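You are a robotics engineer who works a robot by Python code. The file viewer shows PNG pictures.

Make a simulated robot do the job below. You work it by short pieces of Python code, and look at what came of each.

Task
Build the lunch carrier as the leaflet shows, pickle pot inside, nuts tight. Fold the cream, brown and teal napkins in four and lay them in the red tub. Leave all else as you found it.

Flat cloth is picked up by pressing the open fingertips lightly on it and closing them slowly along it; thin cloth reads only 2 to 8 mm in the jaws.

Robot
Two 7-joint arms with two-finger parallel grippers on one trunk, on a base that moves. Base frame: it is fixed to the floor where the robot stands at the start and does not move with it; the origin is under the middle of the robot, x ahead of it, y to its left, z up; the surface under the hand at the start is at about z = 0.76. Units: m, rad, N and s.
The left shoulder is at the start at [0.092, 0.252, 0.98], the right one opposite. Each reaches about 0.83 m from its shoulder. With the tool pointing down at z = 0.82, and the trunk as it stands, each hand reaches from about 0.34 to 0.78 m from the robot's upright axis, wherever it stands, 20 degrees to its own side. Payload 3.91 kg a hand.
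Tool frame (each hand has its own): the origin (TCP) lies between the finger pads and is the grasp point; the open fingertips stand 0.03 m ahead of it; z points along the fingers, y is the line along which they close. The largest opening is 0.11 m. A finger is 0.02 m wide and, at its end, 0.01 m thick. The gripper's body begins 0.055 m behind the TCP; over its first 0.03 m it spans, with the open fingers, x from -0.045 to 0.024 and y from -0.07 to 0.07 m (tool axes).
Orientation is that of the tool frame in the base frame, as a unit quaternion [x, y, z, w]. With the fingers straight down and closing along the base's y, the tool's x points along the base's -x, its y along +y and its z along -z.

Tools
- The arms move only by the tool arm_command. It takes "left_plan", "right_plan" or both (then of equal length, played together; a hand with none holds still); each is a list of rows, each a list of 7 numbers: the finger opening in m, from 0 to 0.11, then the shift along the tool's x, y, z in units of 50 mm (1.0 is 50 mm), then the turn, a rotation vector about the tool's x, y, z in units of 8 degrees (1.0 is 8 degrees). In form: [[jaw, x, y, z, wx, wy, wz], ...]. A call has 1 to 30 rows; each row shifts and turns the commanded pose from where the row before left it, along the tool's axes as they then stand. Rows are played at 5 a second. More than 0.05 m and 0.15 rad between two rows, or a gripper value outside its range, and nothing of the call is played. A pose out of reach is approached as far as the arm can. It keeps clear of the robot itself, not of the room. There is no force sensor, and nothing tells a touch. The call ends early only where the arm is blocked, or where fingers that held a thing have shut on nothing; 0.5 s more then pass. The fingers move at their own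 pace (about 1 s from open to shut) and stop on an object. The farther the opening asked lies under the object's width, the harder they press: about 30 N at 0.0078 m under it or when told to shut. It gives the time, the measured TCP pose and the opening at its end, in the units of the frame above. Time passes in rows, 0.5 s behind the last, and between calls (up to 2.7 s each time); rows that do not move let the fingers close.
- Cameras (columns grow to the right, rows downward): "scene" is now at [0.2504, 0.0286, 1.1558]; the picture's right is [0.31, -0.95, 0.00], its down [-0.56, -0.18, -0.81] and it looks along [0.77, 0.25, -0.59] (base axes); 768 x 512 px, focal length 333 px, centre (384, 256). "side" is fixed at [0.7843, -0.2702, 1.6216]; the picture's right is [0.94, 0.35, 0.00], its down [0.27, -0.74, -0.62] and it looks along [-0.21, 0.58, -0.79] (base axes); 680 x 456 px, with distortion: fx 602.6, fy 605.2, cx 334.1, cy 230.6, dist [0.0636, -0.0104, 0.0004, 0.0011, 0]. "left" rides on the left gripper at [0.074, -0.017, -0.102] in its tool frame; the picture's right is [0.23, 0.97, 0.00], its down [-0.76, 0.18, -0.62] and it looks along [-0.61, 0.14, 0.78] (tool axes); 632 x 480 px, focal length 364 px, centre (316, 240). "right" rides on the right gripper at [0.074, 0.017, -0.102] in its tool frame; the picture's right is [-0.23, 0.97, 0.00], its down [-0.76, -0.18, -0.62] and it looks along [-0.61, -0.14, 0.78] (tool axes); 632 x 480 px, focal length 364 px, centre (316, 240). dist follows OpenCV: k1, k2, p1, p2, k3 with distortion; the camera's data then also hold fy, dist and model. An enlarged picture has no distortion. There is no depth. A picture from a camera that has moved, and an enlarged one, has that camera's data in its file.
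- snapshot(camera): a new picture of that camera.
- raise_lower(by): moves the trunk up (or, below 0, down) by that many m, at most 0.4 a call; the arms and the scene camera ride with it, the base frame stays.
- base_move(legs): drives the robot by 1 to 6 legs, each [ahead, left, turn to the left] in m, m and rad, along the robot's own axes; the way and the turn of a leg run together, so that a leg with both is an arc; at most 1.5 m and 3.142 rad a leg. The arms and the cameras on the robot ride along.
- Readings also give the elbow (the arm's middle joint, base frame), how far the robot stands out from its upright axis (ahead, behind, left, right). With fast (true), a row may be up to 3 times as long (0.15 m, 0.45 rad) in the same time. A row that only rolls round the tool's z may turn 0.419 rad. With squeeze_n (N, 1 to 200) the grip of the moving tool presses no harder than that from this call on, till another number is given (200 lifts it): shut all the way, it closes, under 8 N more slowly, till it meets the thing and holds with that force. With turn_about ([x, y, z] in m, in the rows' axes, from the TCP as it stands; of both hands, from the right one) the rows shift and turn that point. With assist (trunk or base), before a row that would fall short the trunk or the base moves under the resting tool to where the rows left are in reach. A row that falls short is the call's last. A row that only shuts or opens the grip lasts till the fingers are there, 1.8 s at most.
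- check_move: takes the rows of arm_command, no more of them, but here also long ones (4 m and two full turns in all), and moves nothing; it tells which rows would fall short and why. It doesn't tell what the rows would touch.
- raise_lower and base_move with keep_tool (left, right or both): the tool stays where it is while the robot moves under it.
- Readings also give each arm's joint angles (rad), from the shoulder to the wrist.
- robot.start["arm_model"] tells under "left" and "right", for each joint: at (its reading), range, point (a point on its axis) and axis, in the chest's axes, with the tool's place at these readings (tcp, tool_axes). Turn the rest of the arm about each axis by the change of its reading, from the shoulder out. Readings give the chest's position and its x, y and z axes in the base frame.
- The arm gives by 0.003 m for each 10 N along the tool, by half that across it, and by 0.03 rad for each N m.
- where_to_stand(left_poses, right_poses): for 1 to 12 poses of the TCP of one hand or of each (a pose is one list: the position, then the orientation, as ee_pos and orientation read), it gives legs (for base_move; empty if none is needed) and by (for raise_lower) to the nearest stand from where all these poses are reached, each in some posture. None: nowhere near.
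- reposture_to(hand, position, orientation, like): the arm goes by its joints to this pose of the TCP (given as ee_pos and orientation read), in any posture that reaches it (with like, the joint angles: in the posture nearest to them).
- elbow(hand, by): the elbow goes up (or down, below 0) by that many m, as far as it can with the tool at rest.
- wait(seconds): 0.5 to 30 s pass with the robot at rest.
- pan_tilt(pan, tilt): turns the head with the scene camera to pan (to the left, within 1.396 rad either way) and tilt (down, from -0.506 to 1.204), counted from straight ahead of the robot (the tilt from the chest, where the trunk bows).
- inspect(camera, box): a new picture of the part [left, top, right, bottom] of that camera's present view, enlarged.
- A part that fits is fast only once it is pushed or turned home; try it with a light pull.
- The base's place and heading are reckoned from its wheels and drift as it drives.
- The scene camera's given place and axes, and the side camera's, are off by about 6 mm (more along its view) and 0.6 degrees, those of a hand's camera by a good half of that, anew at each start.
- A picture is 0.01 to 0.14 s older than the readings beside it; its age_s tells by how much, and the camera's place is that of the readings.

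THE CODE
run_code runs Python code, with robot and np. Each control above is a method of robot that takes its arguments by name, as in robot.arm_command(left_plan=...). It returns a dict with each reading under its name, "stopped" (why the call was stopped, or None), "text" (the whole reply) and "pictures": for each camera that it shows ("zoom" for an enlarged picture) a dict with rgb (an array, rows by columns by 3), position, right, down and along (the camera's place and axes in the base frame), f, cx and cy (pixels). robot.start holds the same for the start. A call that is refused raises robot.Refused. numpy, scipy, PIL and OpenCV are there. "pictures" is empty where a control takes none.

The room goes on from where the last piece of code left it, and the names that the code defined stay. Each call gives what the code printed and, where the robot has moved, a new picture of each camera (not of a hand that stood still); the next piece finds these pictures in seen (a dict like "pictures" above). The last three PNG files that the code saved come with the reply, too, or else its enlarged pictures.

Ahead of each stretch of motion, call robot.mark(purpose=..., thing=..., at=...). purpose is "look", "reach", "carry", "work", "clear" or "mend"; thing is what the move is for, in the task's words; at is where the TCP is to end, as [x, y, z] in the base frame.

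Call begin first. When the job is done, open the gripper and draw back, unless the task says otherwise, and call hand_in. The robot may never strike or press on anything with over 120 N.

Request:
begin()

```text
The code runs in /workdir/runs/start0.
clock: 0.0
left_ee_pos: [0.4709, 0.3698, 0.9179]
left_orientation: [0.002, 1.0, 0.0, 0.003]
left_width: 0.11
left_joint angles: [2.663, 1.196, -1.723, 1.923, 1.815, -1.761, 0.735]
left_elbow: [0.229, 0.5509, 1.041]
right_ee_pos: [0.4307, -0.0562, 1.0125]
right_orientation: [0.0, 1.0, -0.004, 0.001]
right_width: 0.11
right_joint angles: [2.702, 0.387, -1.461, 1.778, -1.063, 1.758, -1.677]
right_elbow: [0.3719, -0.3501, 1.1331]
trunk travel left (down, up): [-0.239, 0.275]
robot x, y, heading: [0.0014, 0.002, 0.002]
stands out: [0.52, 0.32, 0.62, 0.41]
chest position: [0.0758, 0.0001, 0.9925]
chest axes: [[0.8008, 0.0, -0.599], [0.0, 1.0, 0.0], [0.599, 0.0, 0.8008]]
head pan, tilt: [0.314, 0.627]
at 0 s; pictures: scene, right, left, side
```

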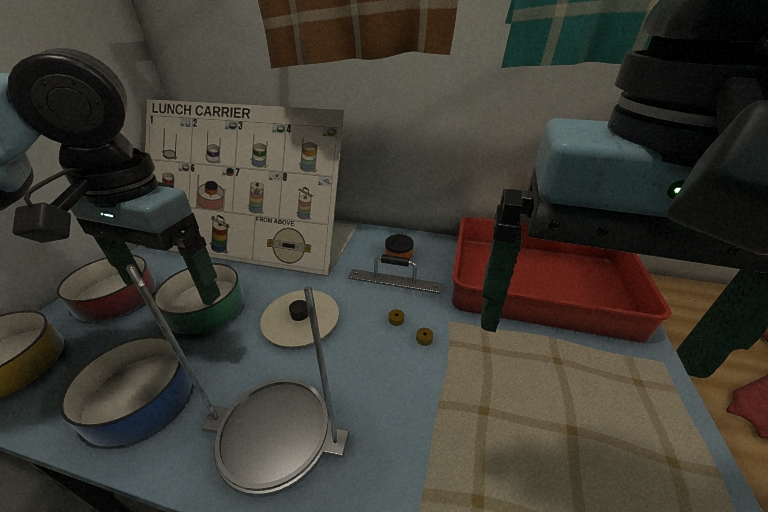

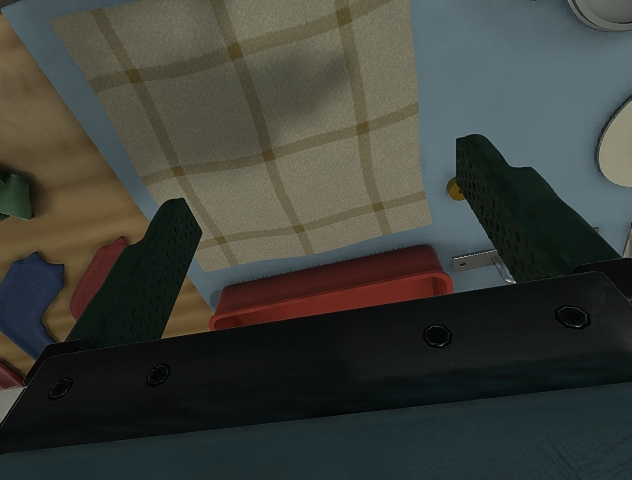

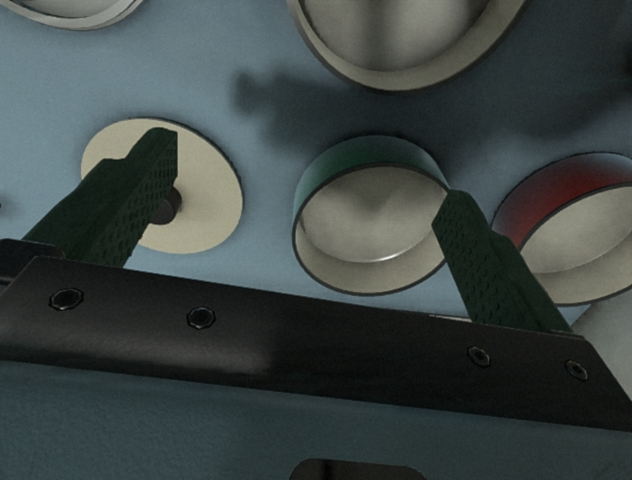

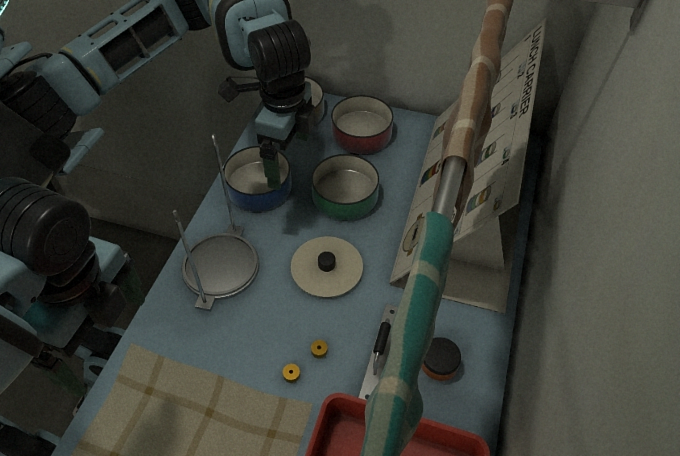

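```python
print(robot.start.keys())
r=robot.inspect(camera="scene", box=[140,90,350,280])
print(r['text'])
from PIL import Image
Image.fromarray(r['pictures']['zoom']['rgb']).save('z1.png')
print(r['pictures']['zoom']['rgb'].shape)
import json
print(robot.start['arm_model'])
for k,v in robot.start['pictures'].items():
    print(k,{a:b for a,b in v.items() if a!='rgb'})
```

```text
dict_keys(['stopped', 'text', 'clock', 'left_ee_pos', 'left_orientation', 'left_width', 'left_joint angles', 'left_elbow', 'right_ee_pos', 'right_orientation', 'right_width', 'right_joint angles', 'right_elbow', 'trunk travel left (down, up)', 'robot x, y, heading', 'stands out', 'chest position', 'chest axes', 'head pan, tilt', 'pictures', 'arm_model'])
2.69 times; it has an f, cx and cy of its own
(512, 768, 3)
{'left': {'at': [2.66285, 1.19485, -1.72229, 1.923, 1.81532, -1.76104, 0.73513], 'range': [[-1.15192, 2.96706], [-0.40143, 2.56563], [-2.56563, 2.56563], [0.03491, 2.51327], [-2.86234, 2.86234], [-2.00713, 2.00713], [-3.00197, 3.00197]], 'point': [[0.02, 0.182, 0.0], [0.02, 0.252, 0.0], [0.0369, 0.3449, 0.0325], [0.093, 0.5507, 0.1308], [0.1492, 0.5081, 0.2056], [0.2464, 0.3699, 0.3285], [0.2795, 0.3699, 0.2846]], 'axis': [[0.0, -1.0, 0.0], [-0.8876, 0.0, 0.4607], [-0.1691, -0.9302, -0.3258], [0.8128, 0.0554, -0.58], [-0.4649, 0.6615, -0.5884], [-0.5374, -0.7391, -0.4062], [-0.603, 0.0, 0.7978]], 'slides': [False, False, False, False, False, False, False], 'tcp': [0.3609, 0.3699, 0.1769], 'tool_axes': [[-0.7978, 0.0039, -0.603], [0.0031, 1.0, 0.0024], [0.603, 0.0, -0.7978]]}, 'right': {'at': [2.70177, 0.38676, -1.46049, 1.77832, -1.06256, 1.75755, -1.67779], 'range': [[-1.15192, 2.96706], [-0.40143, 2.56563], [-2.56563, 2.56563], [0.03491, 2.51327], [-2.86234, 2.86234], [-2.00713, 2.00713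], [-3.00197, 3.00197]], 'point': [[0.02, -0.182, 0.0], [0.02, -0.252, 0.0], [0.0594, -0.2897, 0.0837], [0.1531, -0.3499, 0.2905], [0.1628, -0.2591, 0.3376], [0.1581, -0.0547, 0.3805], [0.1911, -0.0552, 0.3365]], 'axis': [[0.0, -1.0, 0.0], [0.9048, 0.0, -0.4258], [0.3944, -0.3772, 0.838], [-0.917, -0.1019, 0.3857], [-0.0225, 0.9785, 0.2051], [-0.7942, 0.1071, -0.5981], [0.6008, -0.0085, -0.7993]], 'slides': [False, False, False, False, False, False, False], 'tcp': [0.2723, -0.0563, 0.2286], 'tool_axes': [[-0.7994, 0.0004, -0.6009], [0.0054, 1.0, -0.0065], [0.6008, -0.0085, -0.7993]]}}
scene {'position': array([0.2504, 0.0286, 1.1558]), 'right': array([ 0.3093, -0.951 ,  0.    ]), 'down': array([-0.5576, -0.1813, -0.81  ]), 'along': array([ 0.7703,  0.2505, -0.5864]), 'f': 333.4, 'cx': 384.0, 'cy': 256.0, 'age_s': 0.045}
right {'position': array([ 0.357 , -0.0385,  1.1131]), 'right': array([ 0.2278,  0.9736, -0.008 ]), 'down': array([ 0.7613, -0.173 ,  0.625 ]), 'along': array([ 0.6071, -0.1484, -0.7806]), 'f': 363.9, 'cx': 316.0, 'cy': 240.0, 'age_s': 0.013}
left {'position': array([0.3955, 0.3522, 1.0201]), 'right': array([-2.230e-01,  9.748e-01, -5.000e-04]), 'down': array([0.7606, 0.1743, 0.6254]), 'along': array([ 0.6098,  0.139 , -0.7803]), 'f': 363.9, 'cx': 316.0, 'cy': 240.0, 'age_s': 0.043}
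side {'position': array([ 0.7843, -0.2702,  1.6216]), 'right': array([0.9378, 0.3471, 0.    ]), 'down': array([ 0.2734, -0.7385, -0.6163]), 'along': array([-0.2139,  0.578 , -0.7875]), 'f': 602.6, 'cx': 334.1, 'cy': 230.6, 'fy': 605.2, 'dist': array([ 0.0636, -0.0104,  0.0004,  0.0011,  0.    ]), 'model': 'radial', 'age_s': 0.043}
at 0 s; pictures: z1.png
```

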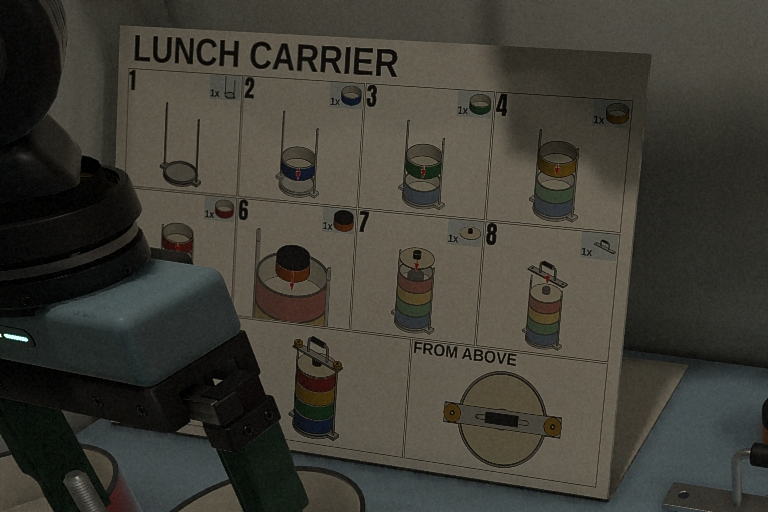

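```python
def zoom(cam,box,name):
    r=robot.inspect(camera=cam, box=box)
    p=r['pictures']['zoom']
    Image.fromarray(p['rgb']).save(name)
    return p
zA=zoom('scene',[150,105,260,180],'z1.png')
zB=zoom('scene',[230,110,345,190],'z2.png')
zC=zoom('scene',[185,165,335,270],'z3.png')
```

```text
at 0 s; pictures: z1.png, z2.png, z3.png
```

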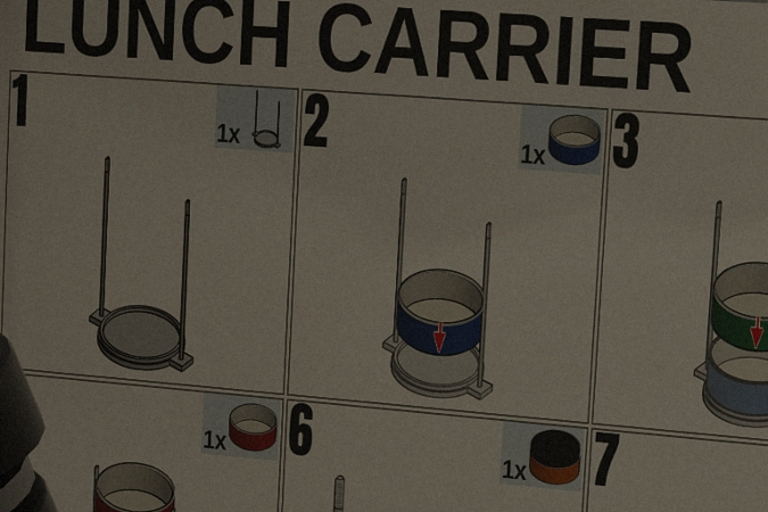

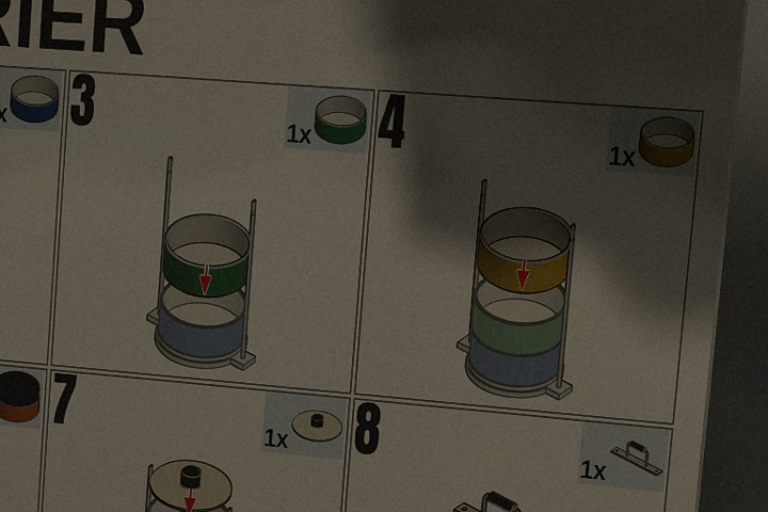

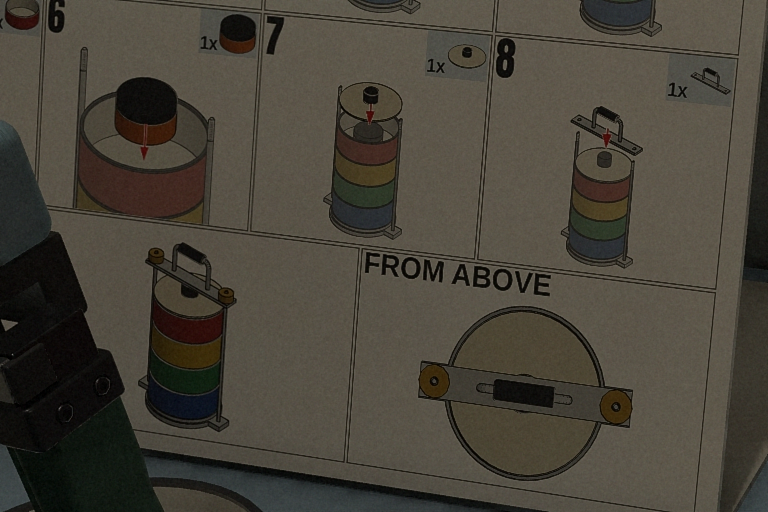

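```python
zD=zoom('scene',[320,220,480,350],'z1.png')
zE=zoom('scene',[110,250,380,500],'z2.png')
zF=zoom('side',[160,120,400,320],'z3.png')
```

```text
at 0 s; pictures: z1.png, z2.png, z3.png
```

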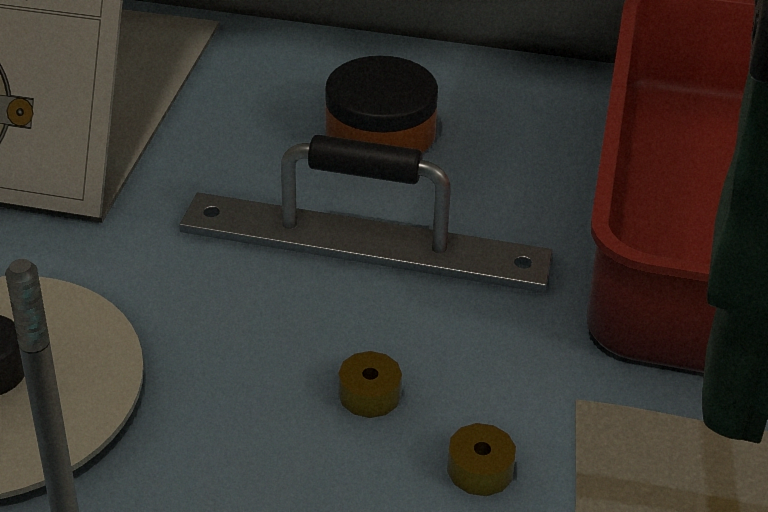

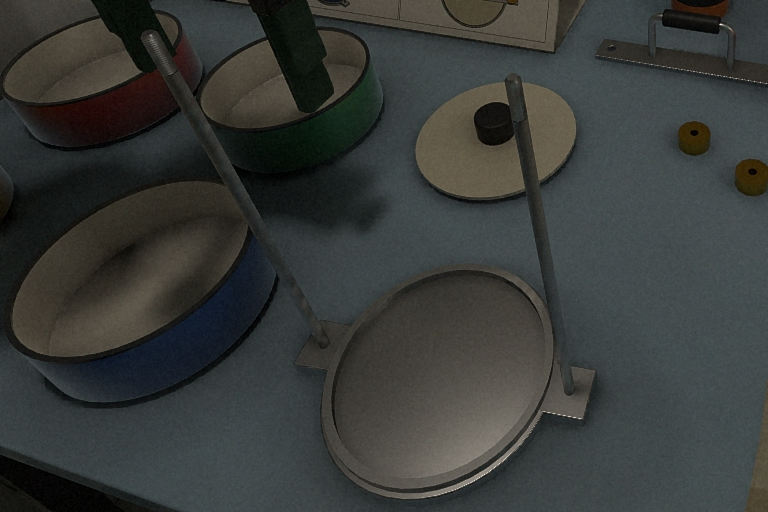

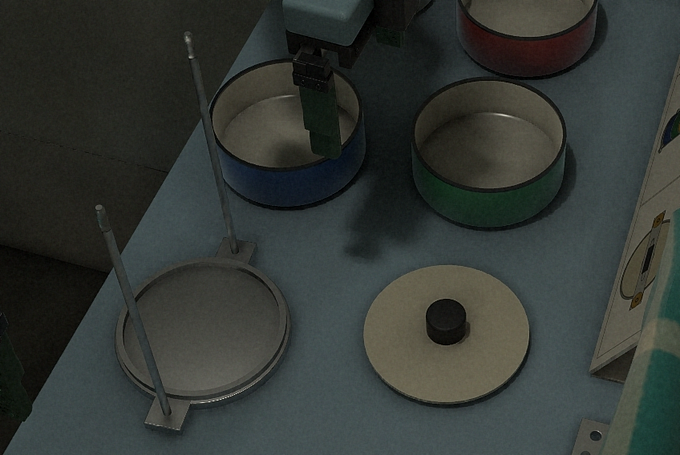

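```python
import cv2
from scipy.spatial.transform import Rotation as Rot
from scipy.optimize import least_squares
def ray(p,u,v):
    if 'dist' in p and p.get('dist') is not None:
        K=np.array([[p['f'],0,p['cx']],[0,p.get('fy',p['f']),p['cy']],[0,0,1]])
        x,y=cv2.undistortPoints(np.array([[[u,v]]],float),K,np.array(p['dist']))[0,0]
    else:
        x=(u-p['cx'])/p['f']; y=(v-p['cy'])/p.get('fy',p['f'])
    d=np.array(p['along'])+x*np.array(p['right'])+y*np.array(p['down'])
    return np.array(p['position']),d/np.linalg.norm(d)
def onz(p,u,v,z):
    o,d=ray(p,u,v); return o+d*(z-o[2])/d[2]
def proj(p,X):
    X=np.atleast_2d(np.array(X,float))-np.array(p['position'])
    c=np.stack([X@p['right'],X@p['down'],X@p['along']],1)
    x=c[:,0]/c[:,2]; y=c[:,1]/c[:,2]
    if 'dist' in p and p.get('dist') is not None:
        k1,k2,p1,p2,k3=p['dist']; r2=x*x+y*y; k=1+k1*r2+k2*r2**2+k3*r2**3
        x,y=x*k+2*p1*x*y+p2*(r2+2*x*x), y*k+p1*(r2+2*y*y)+2*p2*x*y
    return np.stack([x*p['f']+p['cx'],y*p.get('fy',p['f'])+p['cy']],1)
def tri(*obs):
    A=np.zeros((3,3));b=np.zeros(3);R=[]
    for p,u,v in obs:
        o,d=ray(p,u,v);M=np.eye(3)-np.outer(d,d);A+=M;b+=M@o;R.append((o,M))
    X=np.linalg.solve(A,b)
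    return X,[round(float(np.linalg.norm(M@(X-o))),4) for o,M in R]
np.set_printoptions(precision=4,suppress=True)
S0=robot.start['pictures']
print('nut1',tri((zD,370,373),(S0['side'],319,347)))
print('nut2',tri((zD,482,448),(S0['side'],291,371)))
print('rodL top',tri((zE,149,34),(zF,187,34)))
print('rodR top',tri((zE,512,76),(zF,100,207)))
print('rodL bot',tri((zE,323,343),(zF,234,251)))
print('rodR bot',tri((zE,570,391),(zF,166,412)))
print('knob',tri((zE,493,113),(zF,446,313)))
zG=zoom('side',[270,280,480,440],'z1.png')
zH=zoom('side',[40,320,340,456],'z2.png')
zI=zoom('side',[340,0,560,456],'z3.png')
```

```text
nut1 (array([0.6108, 0.1275, 0.7731]), [0.0027, 0.0027])
nut2 (array([0.5856, 0.076 , 0.7741]), [0.0024, 0.0024])
rodL top (array([0.3861, 0.2885, 0.9973]), [0.0051, 0.0051])
rodR top (array([0.4051, 0.1395, 0.9995]), [0.0035, 0.0035])
rodL bot (array([0.3862, 0.2869, 0.7716]), [0.0045, 0.0045])
rodR bot (array([0.4052, 0.1381, 0.774 ]), [0.0035, 0.0035])
knob (array([0.5673, 0.2762, 0.7907]), [0.0044, 0.0044])
at 0 s; pictures: z1.png, z2.png, z3.png
```

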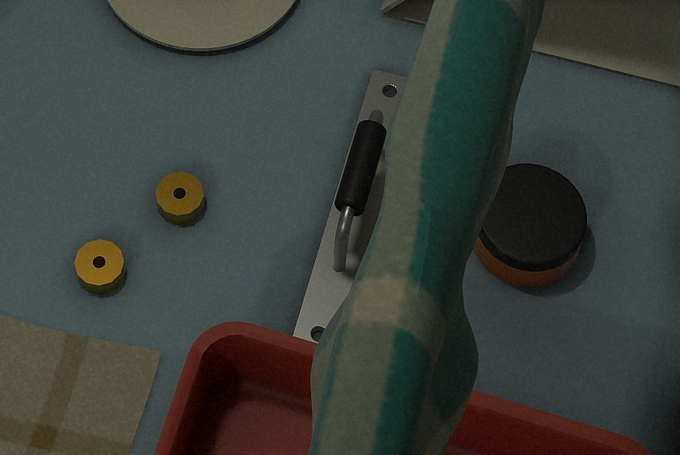

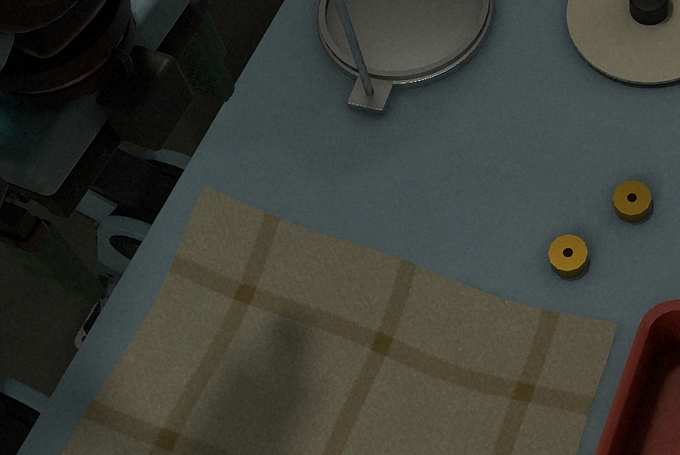

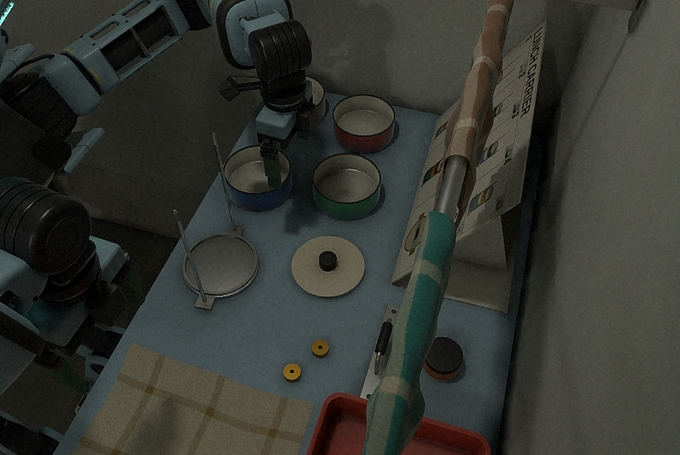

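```python
robot.mark(purpose="look",thing="brown and teal napkins on the rail",at=[0.4307,-0.0562,1.0125])
r=robot.pan_tilt(pan=0.25,tilt=-0.05)
print(r['text'])
S1=r['pictures']
```

```text
clock: 1.4
left_ee_pos: [0.4709, 0.3698, 0.9179]
left_orientation: [0.002, 1.0, 0.0, 0.003]
left_width: 0.11
left_joint angles: [2.663, 1.196, -1.723, 1.923, 1.815, -1.761, 0.735]
left_elbow: [0.229, 0.5509, 1.041]
right_ee_pos: [0.4307, -0.0562, 1.0125]
right_orientation: [0.0, 1.0, -0.004, 0.001]
right_width: 0.11
right_joint angles: [2.702, 0.387, -1.461, 1.778, -1.063, 1.758, -1.677]
right_elbow: [0.3719, -0.3501, 1.1331]
trunk travel left (down, up): [-0.239, 0.275]
robot x, y, heading: [0.0014, 0.002, 0.002]
stands out: [0.52, 0.32, 0.62, 0.41]
chest position: [0.0758, 0.0001, 0.9925]
chest axes: [[0.8008, 0.0, -0.599], [0.0, 1.0, 0.0], [0.599, 0.0, 0.8008]]
head pan, tilt: [0.25, -0.052]
at 1 s; pictures: scene, side
```

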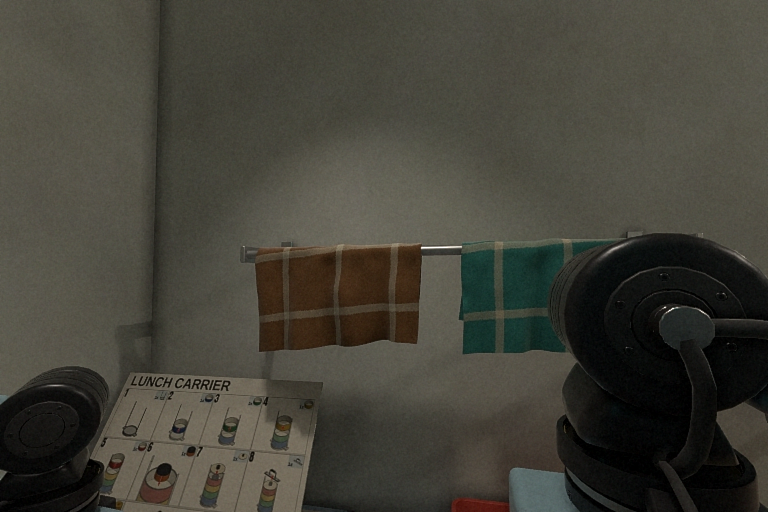

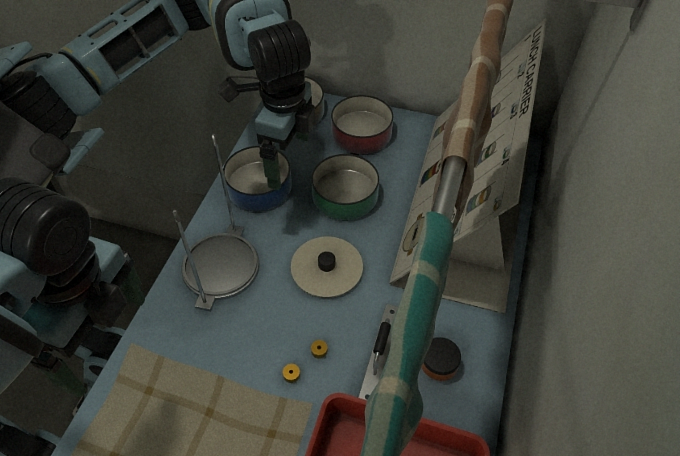

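```python
zJ=zoom('scene',[230,210,470,370],'z1.png')
zK=zoom('scene',[440,210,720,370],'z2.png')
print({a:b for a,b in S1['scene'].items() if a!='rgb'})
print('brown top right',tri((S1['scene'],421,245),(S0['side'],454,157)))
print('teal top left',tri((S1['scene'],462,244),(S0['side'],440,213)))
robot.mark(purpose="look",thing="tins of the lunch carrier",at=[0.4709,0.3698,0.9179])
r=robot.pan_tilt(pan=0.85,tilt=0.8)
S2=r['pictures']
print({a:b for a,b in S2['scene'].items() if a!='rgb'})
```

```text
Traceback (most recent call last):
  File "code6", line 3, in <module>
    print({a:b for a,b in S1['scene'].items() if a!='rgb'})
                          ~~^^^^^^^^^
KeyError: 'scene'
at 1 s; pictures: z1.png, z2.png
```

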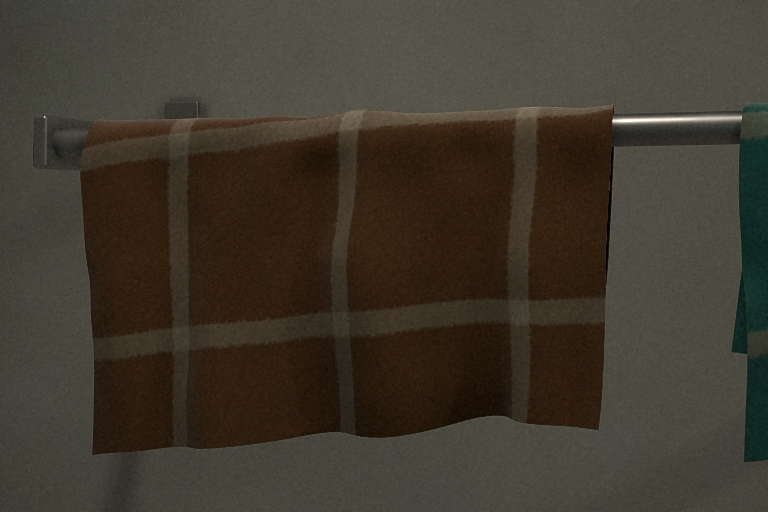

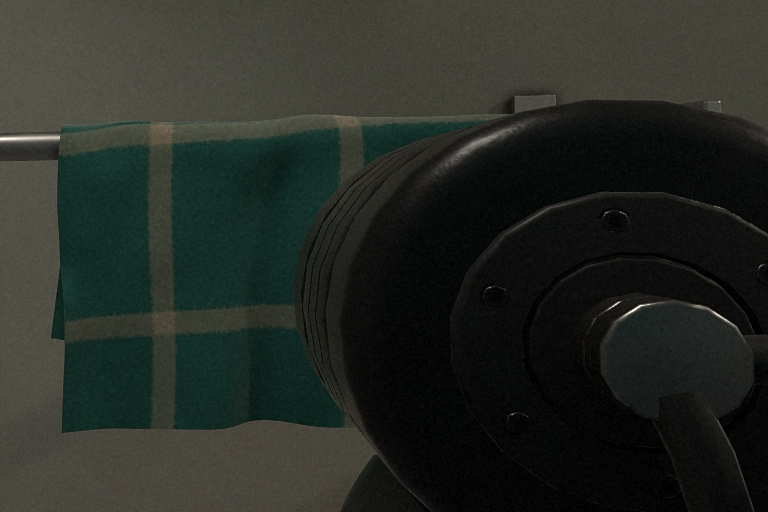

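```python
def snap(c): return robot.snapshot(camera=c)['pictures'][c]
S1={'scene':snap('scene')}
print({a:b for a,b in S1['scene'].items() if a!='rgb'})
print('brown top right',tri((S1['scene'],421,245),(S0['side'],454,157)))
print('teal top left',tri((S1['scene'],462,244),(S0['side'],440,213)))
robot.mark(purpose="look",thing="tins of the lunch carrier",at=[0.4709,0.3698,0.9179])
r=robot.pan_tilt(pan=0.85,tilt=0.8)
S2={'scene':snap('scene')}
print({a:b for a,b in S2['scene'].items() if a!='rgb'})
```

```text
{'position': array([0.2541, 0.0234, 1.2217]), 'right': array([ 0.2473, -0.9689,  0.    ]), 'down': array([ 0.0501,  0.0128, -0.9987]), 'along': array([0.9676, 0.247 , 0.0517]), 'f': 333.4, 'cx': 384.0, 'cy': 256.0, 'age_s': 0.026}
brown top right (array([0.7542, 0.0947, 1.2657]), [0.0019, 0.0019])
teal top left (array([0.7578, 0.034 , 1.2655]), [0.001, 0.001])
{'position': array([0.2185, 0.0637, 1.1404]), 'right': array([ 0.7514, -0.6598,  0.    ]), 'down': array([-0.4732, -0.539 , -0.6968]), 'along': array([ 0.4598,  0.5236, -0.7173]), 'f': 333.4, 'cx': 384.0, 'cy': 256.0, 'age_s': 0.027}
at 3 s; pictures: scene, side
```

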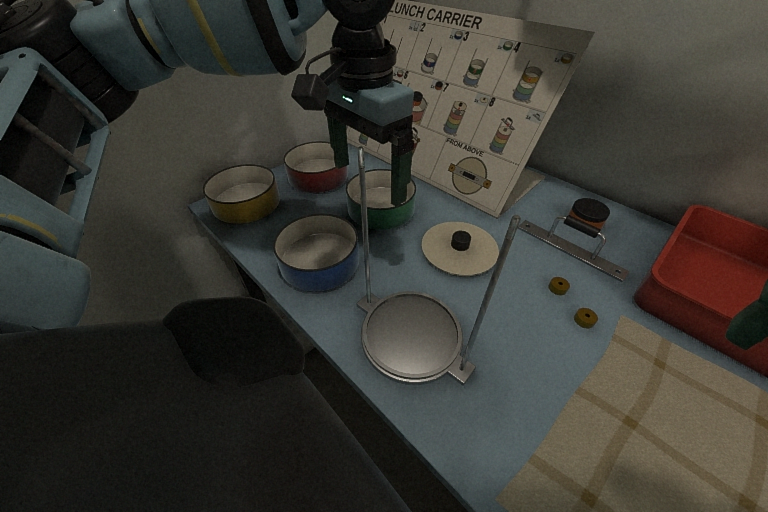

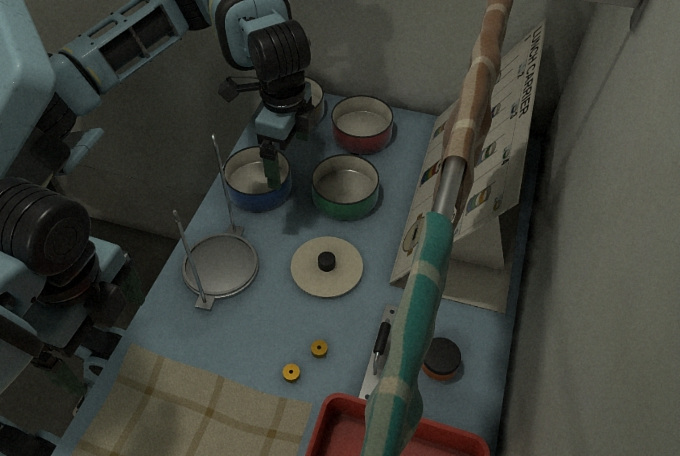

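```python
zL=zoom('scene',[190,130,430,300],'z1.png')
zM=zoom('scene',[330,270,500,395],'z2.png')
zN=zoom('scene',[340,80,560,230],'z3.png')
```

```text
at 3 s; pictures: z1.png, z2.png, z3.png
```

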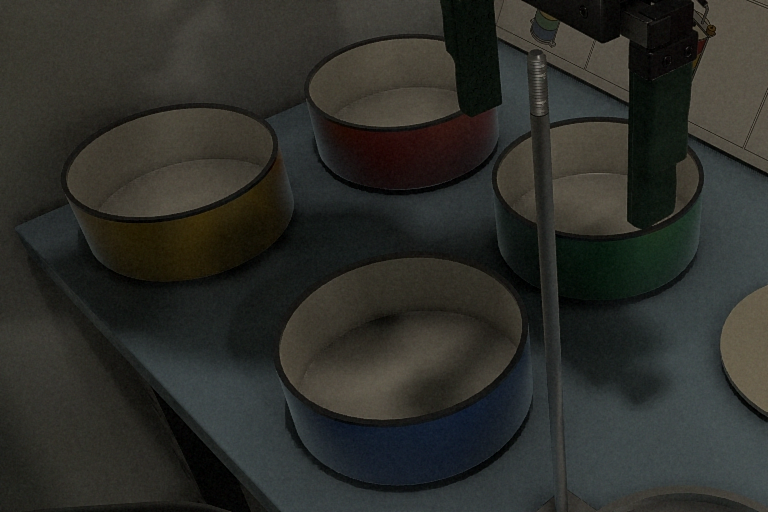

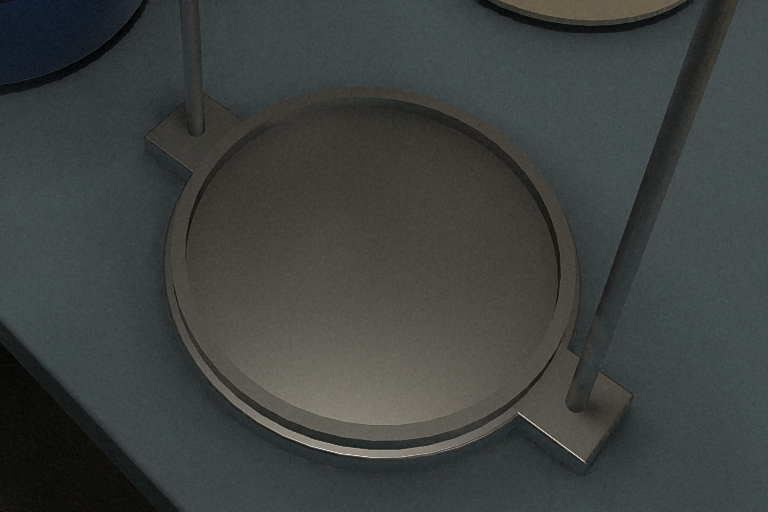

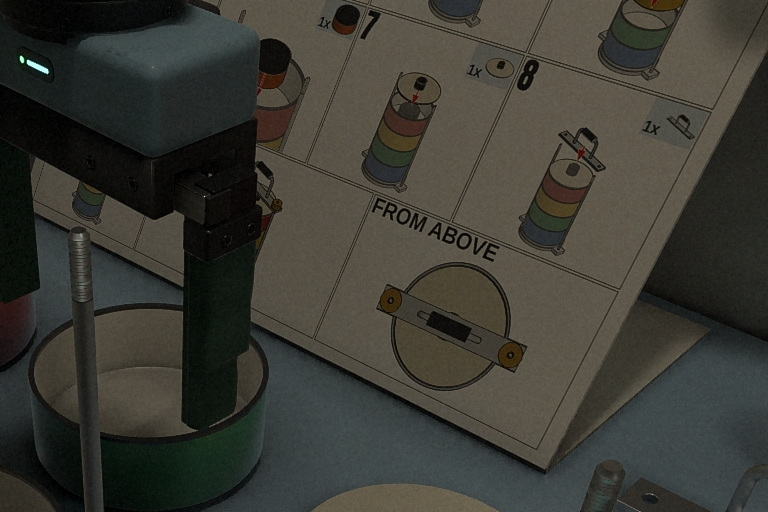

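```python
from scipy.ndimage import map_coordinates, gaussian_filter
def gray(p,s=1.0):
    return gaussian_filter(p['rgb'].astype(float).mean(2),s)
def circ(c,r,n=90,a0=0,a1=2*np.pi):
    a=np.linspace(a0,a1,n,endpoint=False)
    return np.stack([c[0]+r*np.cos(a),c[1]+r*np.sin(a),np.full(n,c[2])],1)
def bright(p,gain=None):
    im=p['rgb'].astype(float)/255
    g=gain or 0.9/np.percentile(im,99.5)
    return (np.clip(im*g,0,1)**0.8*255).astype(np.uint8)
def overlay(p,curves,name,pts=None,scale=1):
    im=bright(p).copy()
    if scale!=1: im=cv2.resize(im,None,fx=scale,fy=scale,interpolation=cv2.INTER_CUBIC)
    for C in curves:
        uv=proj(p,C)
        for u,v in uv:
            if np.isfinite(u) and abs(u)<5000 and abs(v)<5000: cv2.circle(im,(int(round((u+.5)*scale-.5)),int(round((v+.5)*scale-.5))),1,(0,255,0),-1)
    if pts is not None:
        for u,v in pts: cv2.circle(im,(int(round((u+.5)*scale-.5)),int(round((v+.5)*scale-.5))),1,(255,0,255),-1)
    Image.fromarray(im).save(name)
def fitcirc(obs,x0,fix={}):
    # obs: list of (pic, pts); x0=[cx,cy,z,r]
    idx=[i for i in range(4) if i not in fix]
    def full(x):
        y=np.array(x0,float); y[idx]=x
        for k,v in fix.items(): y[k]=v
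        return y
    def res(x):
        y=full(x); out=[]
        for p,pts in obs:
            for u,v in pts:
                X=onz(p,u,v,y[2]); out.append(np.hypot(X[0]-y[0],X[1]-y[1])-y[3])
        return np.array(out)*1000
    s=least_squares(res,np.array(x0,float)[idx],loss='soft_l1',f_scale=0.5,x_scale=0.001)
    return full(s.x),np.sqrt(np.mean(s.fun**2))
# rim centre line, clicked
bl_L=[(277,360),(527,322),(420,255),(385,423),(300,399),(480,391),(330,276),(495,276)]
gr_L=[(495,182),(702,178),(595,120),(600,238),(530,223),(675,215),(520,141)]
ye_L=[(64,180),(276,143),(190,105),(150,219),(90,210),(240,190),(110,127)]
re_L=[(307,92),(400,37),(395,129),(340,122),(450,118),(340,52)]
bl_F=[(211,120),(362,112),(285,173),(280,61),(235,158),(340,155),(230,80)]
gr_F=[(413,133),(566,133),(490,79),(490,190),(435,172),(545,172),(440,94)]
for nm,o in [('blue',[(zL,bl_L),(zF,bl_F)]),('green',[(zL,gr_L),(zF,gr_F)])]:
    print(nm,fitcirc(o,[0.45,0.42,0.81,0.06]))
for nm,o in [('blue',bl_L),('green',gr_L),('yellow',ye_L),('red',re_L)]:
    print(nm,fitcirc([(zL,o)],[0.45,0.5,0.81,0.06],{2:0.812}))
for nm,o in [('blue',bl_F),('green',gr_F)]:
    print(nm,'side',fitcirc([(zF,o)],[0.45,0.5,0.81,0.06],{2:0.812}))
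zl1=zoom('left',[280,120,470,310],'z1.png')
zl2=zoom('left',[60,100,280,280],'z2.png')
zr1=zoom('right',[400,110,632,300],'z3.png')
```

```text
blue (array([0.3796, 0.4027, 0.804 , 0.06  ]), np.float64(5.382874268208988))
green (array([0.5399, 0.4401, 0.8033, 0.0591]), np.float64(5.885621359481165))
blue (array([0.3762, 0.3924, 0.812 , 0.0585]), np.float64(0.8681819987437154))
green (array([0.5323, 0.4288, 0.812 , 0.058 ]), np.float64(0.6635669679174663))
yellow (array([0.3577, 0.6046, 0.812 , 0.0585]), np.float64(0.5992748961171338))
red (array([0.5061, 0.5924, 0.812 , 0.0583]), np.float64(0.2416930091651531))
blue side (array([0.3828, 0.4072, 0.812 , 0.0622]), np.float64(1.369841048218159))
green side (array([0.5424, 0.4447, 0.812 , 0.0602]), np.float64(0.7253638692930481))
at 3 s; pictures: z1.png, z2.png, z3.png
```

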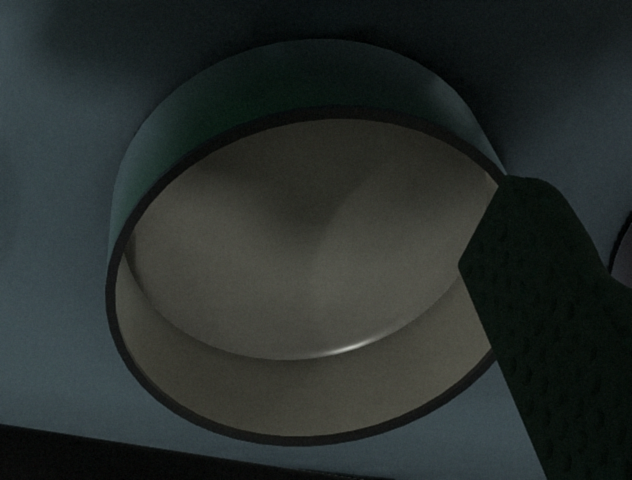

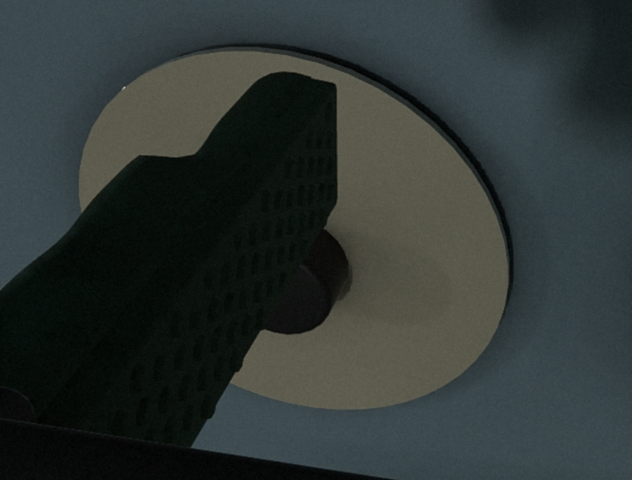

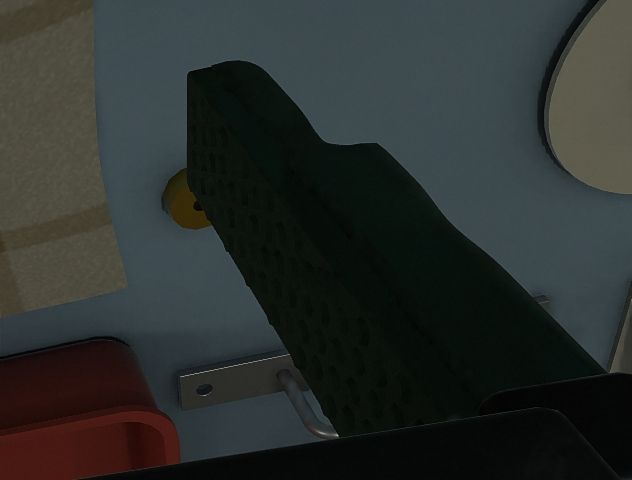

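```python
def zoomb(cam,box,name,gain=None):
    p=robot.inspect(camera=cam, box=box)['pictures']['zoom']
    p['cam']=cam
    Image.fromarray(bright(p,gain)).save(name)
    return p
zr2=zoomb('right',[110,0,440,280],'z1.png')
zO=zoomb('scene',[500,180,700,370],'z2.png')
zP=zoomb('scene',[490,310,768,512],'z3.png')
```

```text
at 3 s; pictures: z1.png, z2.png, z3.png
```

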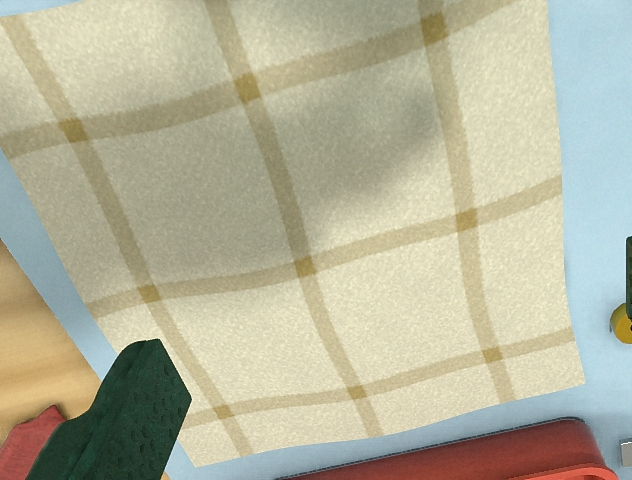

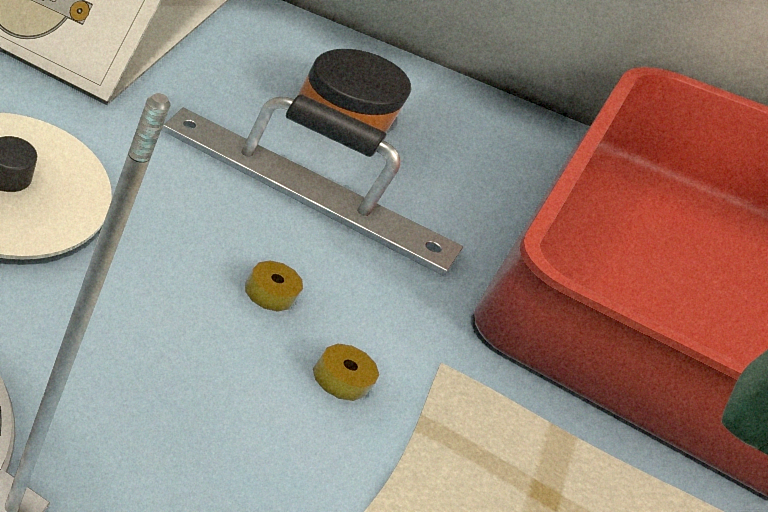

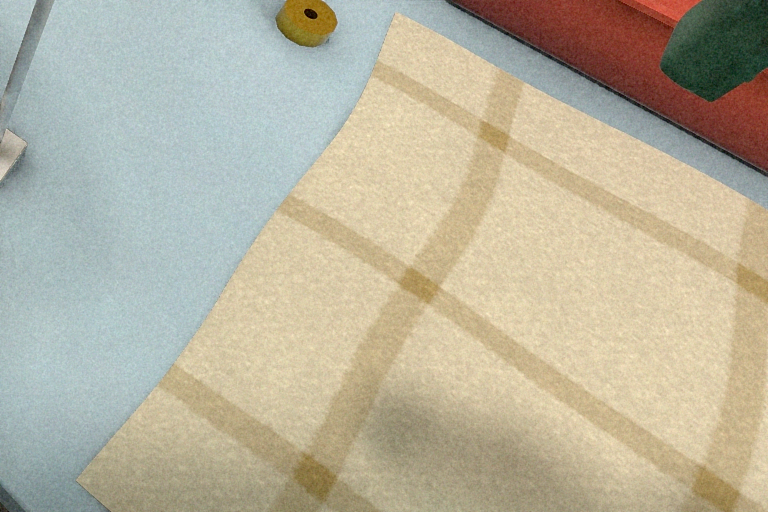

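```python
zl3=zoomb('left',[400,160,520,260],'z1.png',3)
zr3=zoomb('right',[130,175,250,275],'z2.png',3)
zl4=zoomb('left',[270,0,550,110],'z3.png')
```

```text
at 3 s; pictures: z1.png, z2.png, z3.png
```

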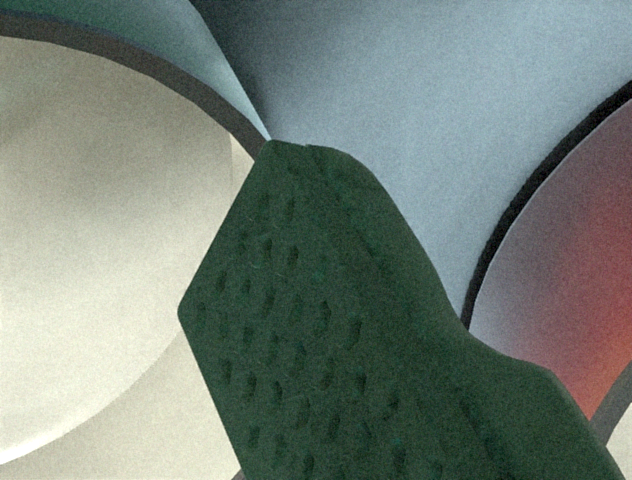

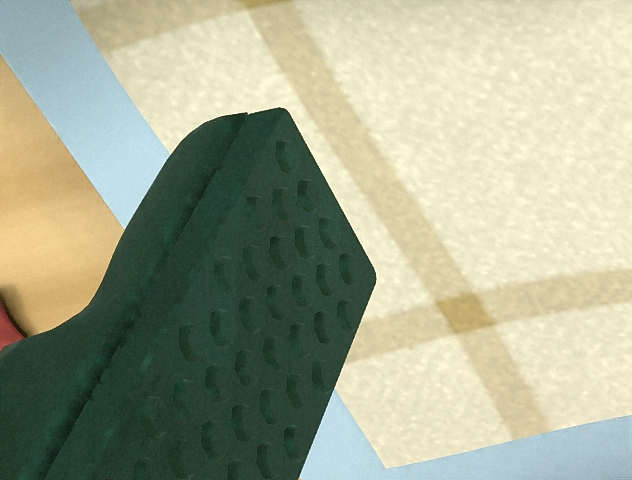

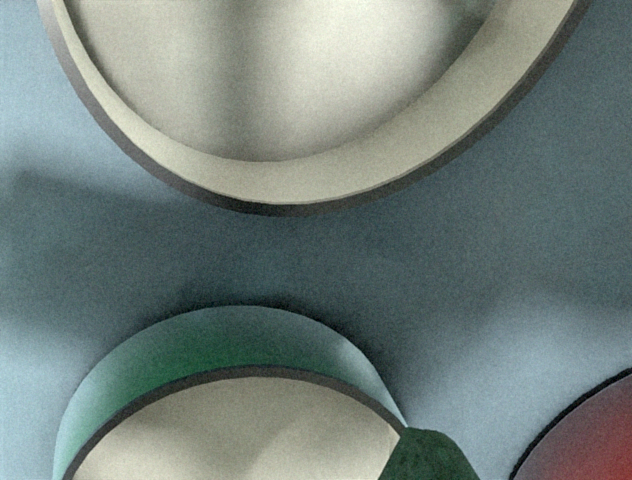

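```python
for p in (zA,zB,zC,zD,zE,zJ,zK,zL,zM,zN,S0['scene'],S1['scene'],S2['scene']): p['cam']='scene'
for p in (zF,zG,zH,zI,S0['side']): p['cam']='side'
for p in (zl1,zl2,S0['left']): p['cam']='left'
for p in (zr1,S0['right']): p['cam']='right'
CAL={c:np.zeros(6) for c in ('scene','side','left','right')}
def cor(p,cal=None):
    cal=CAL[p['cam']] if cal is None else cal
    R=np.stack([p['right'],p['down'],p['along']],1)
    U,_,Vt=np.linalg.svd(R);R=U@Vt
    R2=R@Rot.from_rotvec(cal[3:]).as_matrix()
    q=dict(p); q['position']=np.array(p['position'])+R@cal[:3]; q['right'],q['down'],q['along']=R2.T
    return q
PT={
'holeR':[(zD,523,262),(zr1,205,390),(zO,433,246)],
'holeL':[(zD,211.5,211),(zG,390,91),(zO,189,123.5)],
'n1':[(zD,370,373.5),(zG,179.5,192.5),(zH,632,197.5),(zO,278,279)],
'n2':[(zD,482,448.5),(zG,99,262),(zH,568,252.5),(zO,350.5,365)],
'napFL':[(zD,577,402),(zG,160,353),(zH,616,324),(zr1,128,287),(zr2,584,382),(zO,442,364),(zP,396,13)],
'napNL':[(zH,206,185),(zP,77,481)],
'barNR':[(zD,547,285),(zr1,179,375),(zO,446,270)],
'barFR':[(zD,552,250),(zr1,183,410),(zO,463,246)],
'barNL':[(zD,180,226),(zG,373,69)],
'earRF':[(zE,596,370),(zM,633,395),(zH,382,110)],
'earRN':[(zE,584,418),(zM,586,464),(zH,348,103)],
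'earLN':[(zE,295,362),(zM,145,138)],
'rodLt':[(zE,149,35),(zL,537,53),(zF,187,35),(zN,79,231)],
'rodRt':[(zE,512,78),(zF,100,208),(zN,610,466),(zO,158,99)],
'x11':[(zr2,433,27),(zH,244,293),(zP,314,476)],
'x12':[(zr2,466,218),(zH,382,344),(zP,420,284)],
'x13':[(zr2,492,354),(zH,523,392),(zP,494,135)],
'x21':[(zr2,247,87),(zH,167,438)],
'x22':[(zr2,305,266),(zP,717,487)],
'x23':[(zr2,358,392),(zP,754,283)],
'brownTR':[(zJ,613,105),(S0['side'],453,156)],
}
gr_l1=[(110,290),(300,441),(340,112),(160,190),(200,157),(440,128),(160,388),(420,417),(470,380),(250,130)]
bl_l4=[(275,209),(100,128),(160,178),(400,186),(500,112),(560,37),(60,40)]
lid_l2=[(79,180),(250,51),(509,255),(340,409),(440,128),(470,362),(150,68)]
lid_F=[(363,333),(529,333),(446,265),(446,402),(387,381),(505,381),(387,285),(505,285)]
CI={'green':[(zL,gr_L),(zF,gr_F),(zl1,gr_l1)],'blue':[(zL,bl_L),(zF,bl_F),(zl4,bl_l4)],'lid':[(zl2,lid_l2),(zF,lid_F)]}
CI0={'green':[0.54,0.44,0.81,0.06],'blue':[0.38,0.40,0.81,0.06],'lid':[0.567,0.276,0.768,0.062]}
def pose(r,h): return np.array(r[h+'_ee_pos']),Rot.from_quat(r[h+'_orientation']).as_matrix()
pl,Rl=pose(robot.start,'left');pr,Rr=pose(robot.start,'right')
FING=[(zl2,pl,Rl,1,-1,336,83),(zl2,pl,Rl,-1,-1,337,207),(zl3,pl,Rl,1,1,270,138),(zl3,pl,Rl,-1,1,177,314),
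      (zr3,pr,Rr,1,-1,286,106),(zr3,pr,Rr,-1,-1,377,279),(zr1,pr,Rr,1,1,187,72),(zr1,pr,Rr,-1,1,187,190)]
for p,a,R,sx,sy,u,v in FING:
    print(p['cam'],sx,sy,proj(p,a+R@[sx*0.01,sy*0.055,0.03]),u,v, p['f'])
def BA(PT,CI,CI0,FING,verbose=True):
    cams=['scene','side','left','right']
    names=list(PT);cn=list(CI)
    X0=[tri(*[(cor(p),u,v) for p,u,v in PT[n]])[0] for n in names]
    x0=np.concatenate([np.concatenate([CAL[c] for c in cams]),np.ravel(X0),np.ravel([CI0[c] for c in cn]),[0.009,0.03,0.055]])
    sig={'scene':[.005,.005,.008]+[.008]*3,'side':[.005,.005,.008]+[.008]*3,'left':[.003,.003,.004]+[.005]*3,'right':[.003,.003,.004]+[.005]*3}
    def res(x,det=False):
        cal={c:x[6*i:6*i+6] for i,c in enumerate(cams)}
        X=x[24:24+3*len(names)].reshape(-1,3);C=x[24+3*len(names):-3].reshape(-1,4);w,zt,hy=x[-3:]
        out=[cal[c]/sig[c] for c in cams];D={}
        cache={}
        def cc(p):
            if id(p) not in cache: cache[id(p)]=cor(p,cal[p['cam']])
            return cache[id(p)]
        for n,Xi in zip(names,X):
            D[n]=[]
            for p,u,v in PT[n]:
                q=cc(p);e=(proj(q,Xi)[0]-[u,v])/q['f']*np.linalg.norm(Xi-q['position'])
                out.append(e/0.0007);D[n].append(np.round(e*1000,1).tolist())
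        for n,c in zip(cn,C):
            D[n]=[]
            for p,pts in CI[n]:
                q=cc(p);e=np.array([np.hypot(*(onz(q,u,v,c[2])[:2]-c[:2]))-c[3] for u,v in pts])
                out.append(e/0.0012);D[n].append(np.round(e*1000,1).tolist())
        D['f']=[]
        for p,a,R,sx,sy,u,v in FING:
            q=cc(p);Xi=a+R@[sx*w,sy*hy,zt];e=(proj(q,Xi)[0]-[u,v])/q['f']*np.linalg.norm(Xi-q['position'])
            out.append(e/0.0004);D['f'].append(np.round(e*1000,1).tolist())
        out.append([(zt-0.03)/0.001,(hy-0.055)/0.0005])
        if det: return cal,dict(zip(names,X)),dict(zip(cn,C)),(w,zt,hy),D
        return np.concatenate(out)
    s=least_squares(res,x0,loss='soft_l1',x_scale=0.001)
    return res(s.x,True)
cal,X,C,fw,D=BA(PT,CI,CI0,FING)
for k,v in cal.items(): print(k,v)
for k,v in X.items(): print(k,v,D[k])
for k,v in C.items(): print(k,v,D[k])
print(fw,D['f'])
```

```text
left 1 -1 [[346.8551  95.1859]] 336 83 970.3
left -1 -1 [[346.3887 216.4355]] 337 207 970.3
left 1 1 [[264.6341 156.2386]] 270 138 1746.6
left -1 1 [[170.0099 334.0494]] 177 314 1746.6
right 1 -1 [[280.0895  78.6925]] 286 106 1746.6
right -1 -1 [[376.3567 259.1571]] 377 279 1746.6
right 1 1 [[184.1028  58.6155]] 187 72 919.3
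right -1 1 [[183.7271 175.7196]] 187 190 919.3
scene [ 0.0057 -0.0018 -0.003   0.0035  0.0062  0.0126]
side [ 0.0009  0.005  -0.0069 -0.0077  0.0036  0.0003]
left [0.0003 0.0018 0.0022 0.0041 0.0002 0.0024]
right [-0.0009 -0.0028 -0.001  -0.0061  0.0025  0.0051]
holeR [0.7143 0.0728 0.7616] [[-0.1, 0.1], [0.0, 0.1], [0.1, 0.1]]
holeL [0.7077 0.2234 0.7617] [[-0.2, 0.2], [0.0, 0.0], [0.2, -0.1]]
n1 [0.6197 0.1192 0.7686] [[0.1, -0.0], [-0.1, 0.4], [-0.2, 0.1], [-0.3, -0.5]]
n2 [0.5942 0.0675 0.7682] [[0.1, 0.0], [0.0, 0.1], [-0.1, 0.0], [-0.1, -0.2]]
napFL [0.6404 0.0367 0.7568] [[-0.0, -0.3], [-0.2, -0.2], [0.1, 0.4], [-0.7, -0.7], [0.8, 0.2], [-0.3, 0.0], [0.3, -0.1]]
napNL [0.3369 0.0314 0.7562] [[-0.5, 0.4], [-0.1, -0.4]]
barNR [0.7034 0.0604 0.7598] [[-0.7, 0.4], [0.2, 0.9], [0.3, 0.4]]
barFR [0.7252 0.0614 0.7629] [[-0.2, 0.1], [0.0, 0.1], [0.1, 0.1]]
barNL [0.6942 0.2343 0.7606] [[-0.1, -0.1], [-0.1, 0.2]]
earRF [0.4271 0.1241 0.764 ] [[0.0, 0.0], [0.1, 0.1], [0.1, -0.1]]
earRN [0.4013 0.1207 0.7632] [[-0.1, 0.2], [0.1, -0.4], [-0.1, 0.2]]
earLN [0.3812 0.2958 0.7597] [[0.1, 0.2], [-0.0, -0.3]]
rodLt [0.3929 0.2811 0.9975] [[0.4, -0.9], [-0.3, 0.4], [-0.1, -0.3], [-0.2, 0.3]]
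rodRt [0.4117 0.1331 0.9966] [[0.1, -0.4], [-0.0, -0.0], [-0.1, 0.2], [-0.0, 0.1]]
x11 [ 0.4036 -0.0276  0.7567] [[0.6, -0.5], [0.9, -0.0], [0.5, 0.3]]
x12 [ 0.5037 -0.027   0.7564] [[0.1, 0.7], [0.0, -0.2], [-0.2, 0.5]]
x13 [ 0.6016 -0.0241  0.7569] [[0.1, 0.1], [0.3, -0.3], [0.1, 0.4]]
x21 [ 0.4077 -0.1264  0.7578] [[-0.3, -0.1], [0.2, -0.1]]
x22 [ 0.5097 -0.1279  0.7583] [[0.0, 0.0], [0.0, 0.0]]
x23 [ 0.6125 -0.1234  0.7549] [[-1.6, -0.5], [-0.0, -0.5]]
brownTR [0.7596 0.0836 1.2708] [[0.1, 0.1], [0.0, -0.1]]
green [0.5517 0.4348 0.8062 0.0604] [[-0.0, 0.8, -1.0, 0.8, -0.0, -0.9, -0.7], [1.4, 0.3, -0.1, -0.6, -0.2, -1.2, -1.3], [1.7, 0.6, -0.0, -0.2, -0.5, 0.8, -0.5, 2.0, 0.3, -0.1]]
blue [0.3903 0.3985 0.8054 0.0613] [[-0.2, 0.0, -0.7, -0.9, 0.0, -3.1, 0.8, -1.2], [0.2, -1.0, 2.4, -0.3, -0.3, 2.2, 1.6], [-0.5, 1.5, 0.8, 0.5, -0.0, -0.2, -0.8]]
lid [0.5758 0.2685 0.7663 0.0623] [[0.6, -0.4, 0.3, 0.2, 0.8, -1.1, 0.6], [-0.3, 0.3, -0.3, -0.1, -0.8, -0.0, -0.0, 0.1]]
(np.float64(0.009890231785680763), np.float64(0.03001533694258161), np.float64(0.05529264044994635)) [[0.0, -0.0], [-0.1, -0.2], [0.1, 0.1], [-0.0, 0.5], [-0.0, 0.0], [0.4, 0.2], [-0.1, 0.0], [-0.2, -0.7]]
at 3 s; pictures: none, as the robot has not moved
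```

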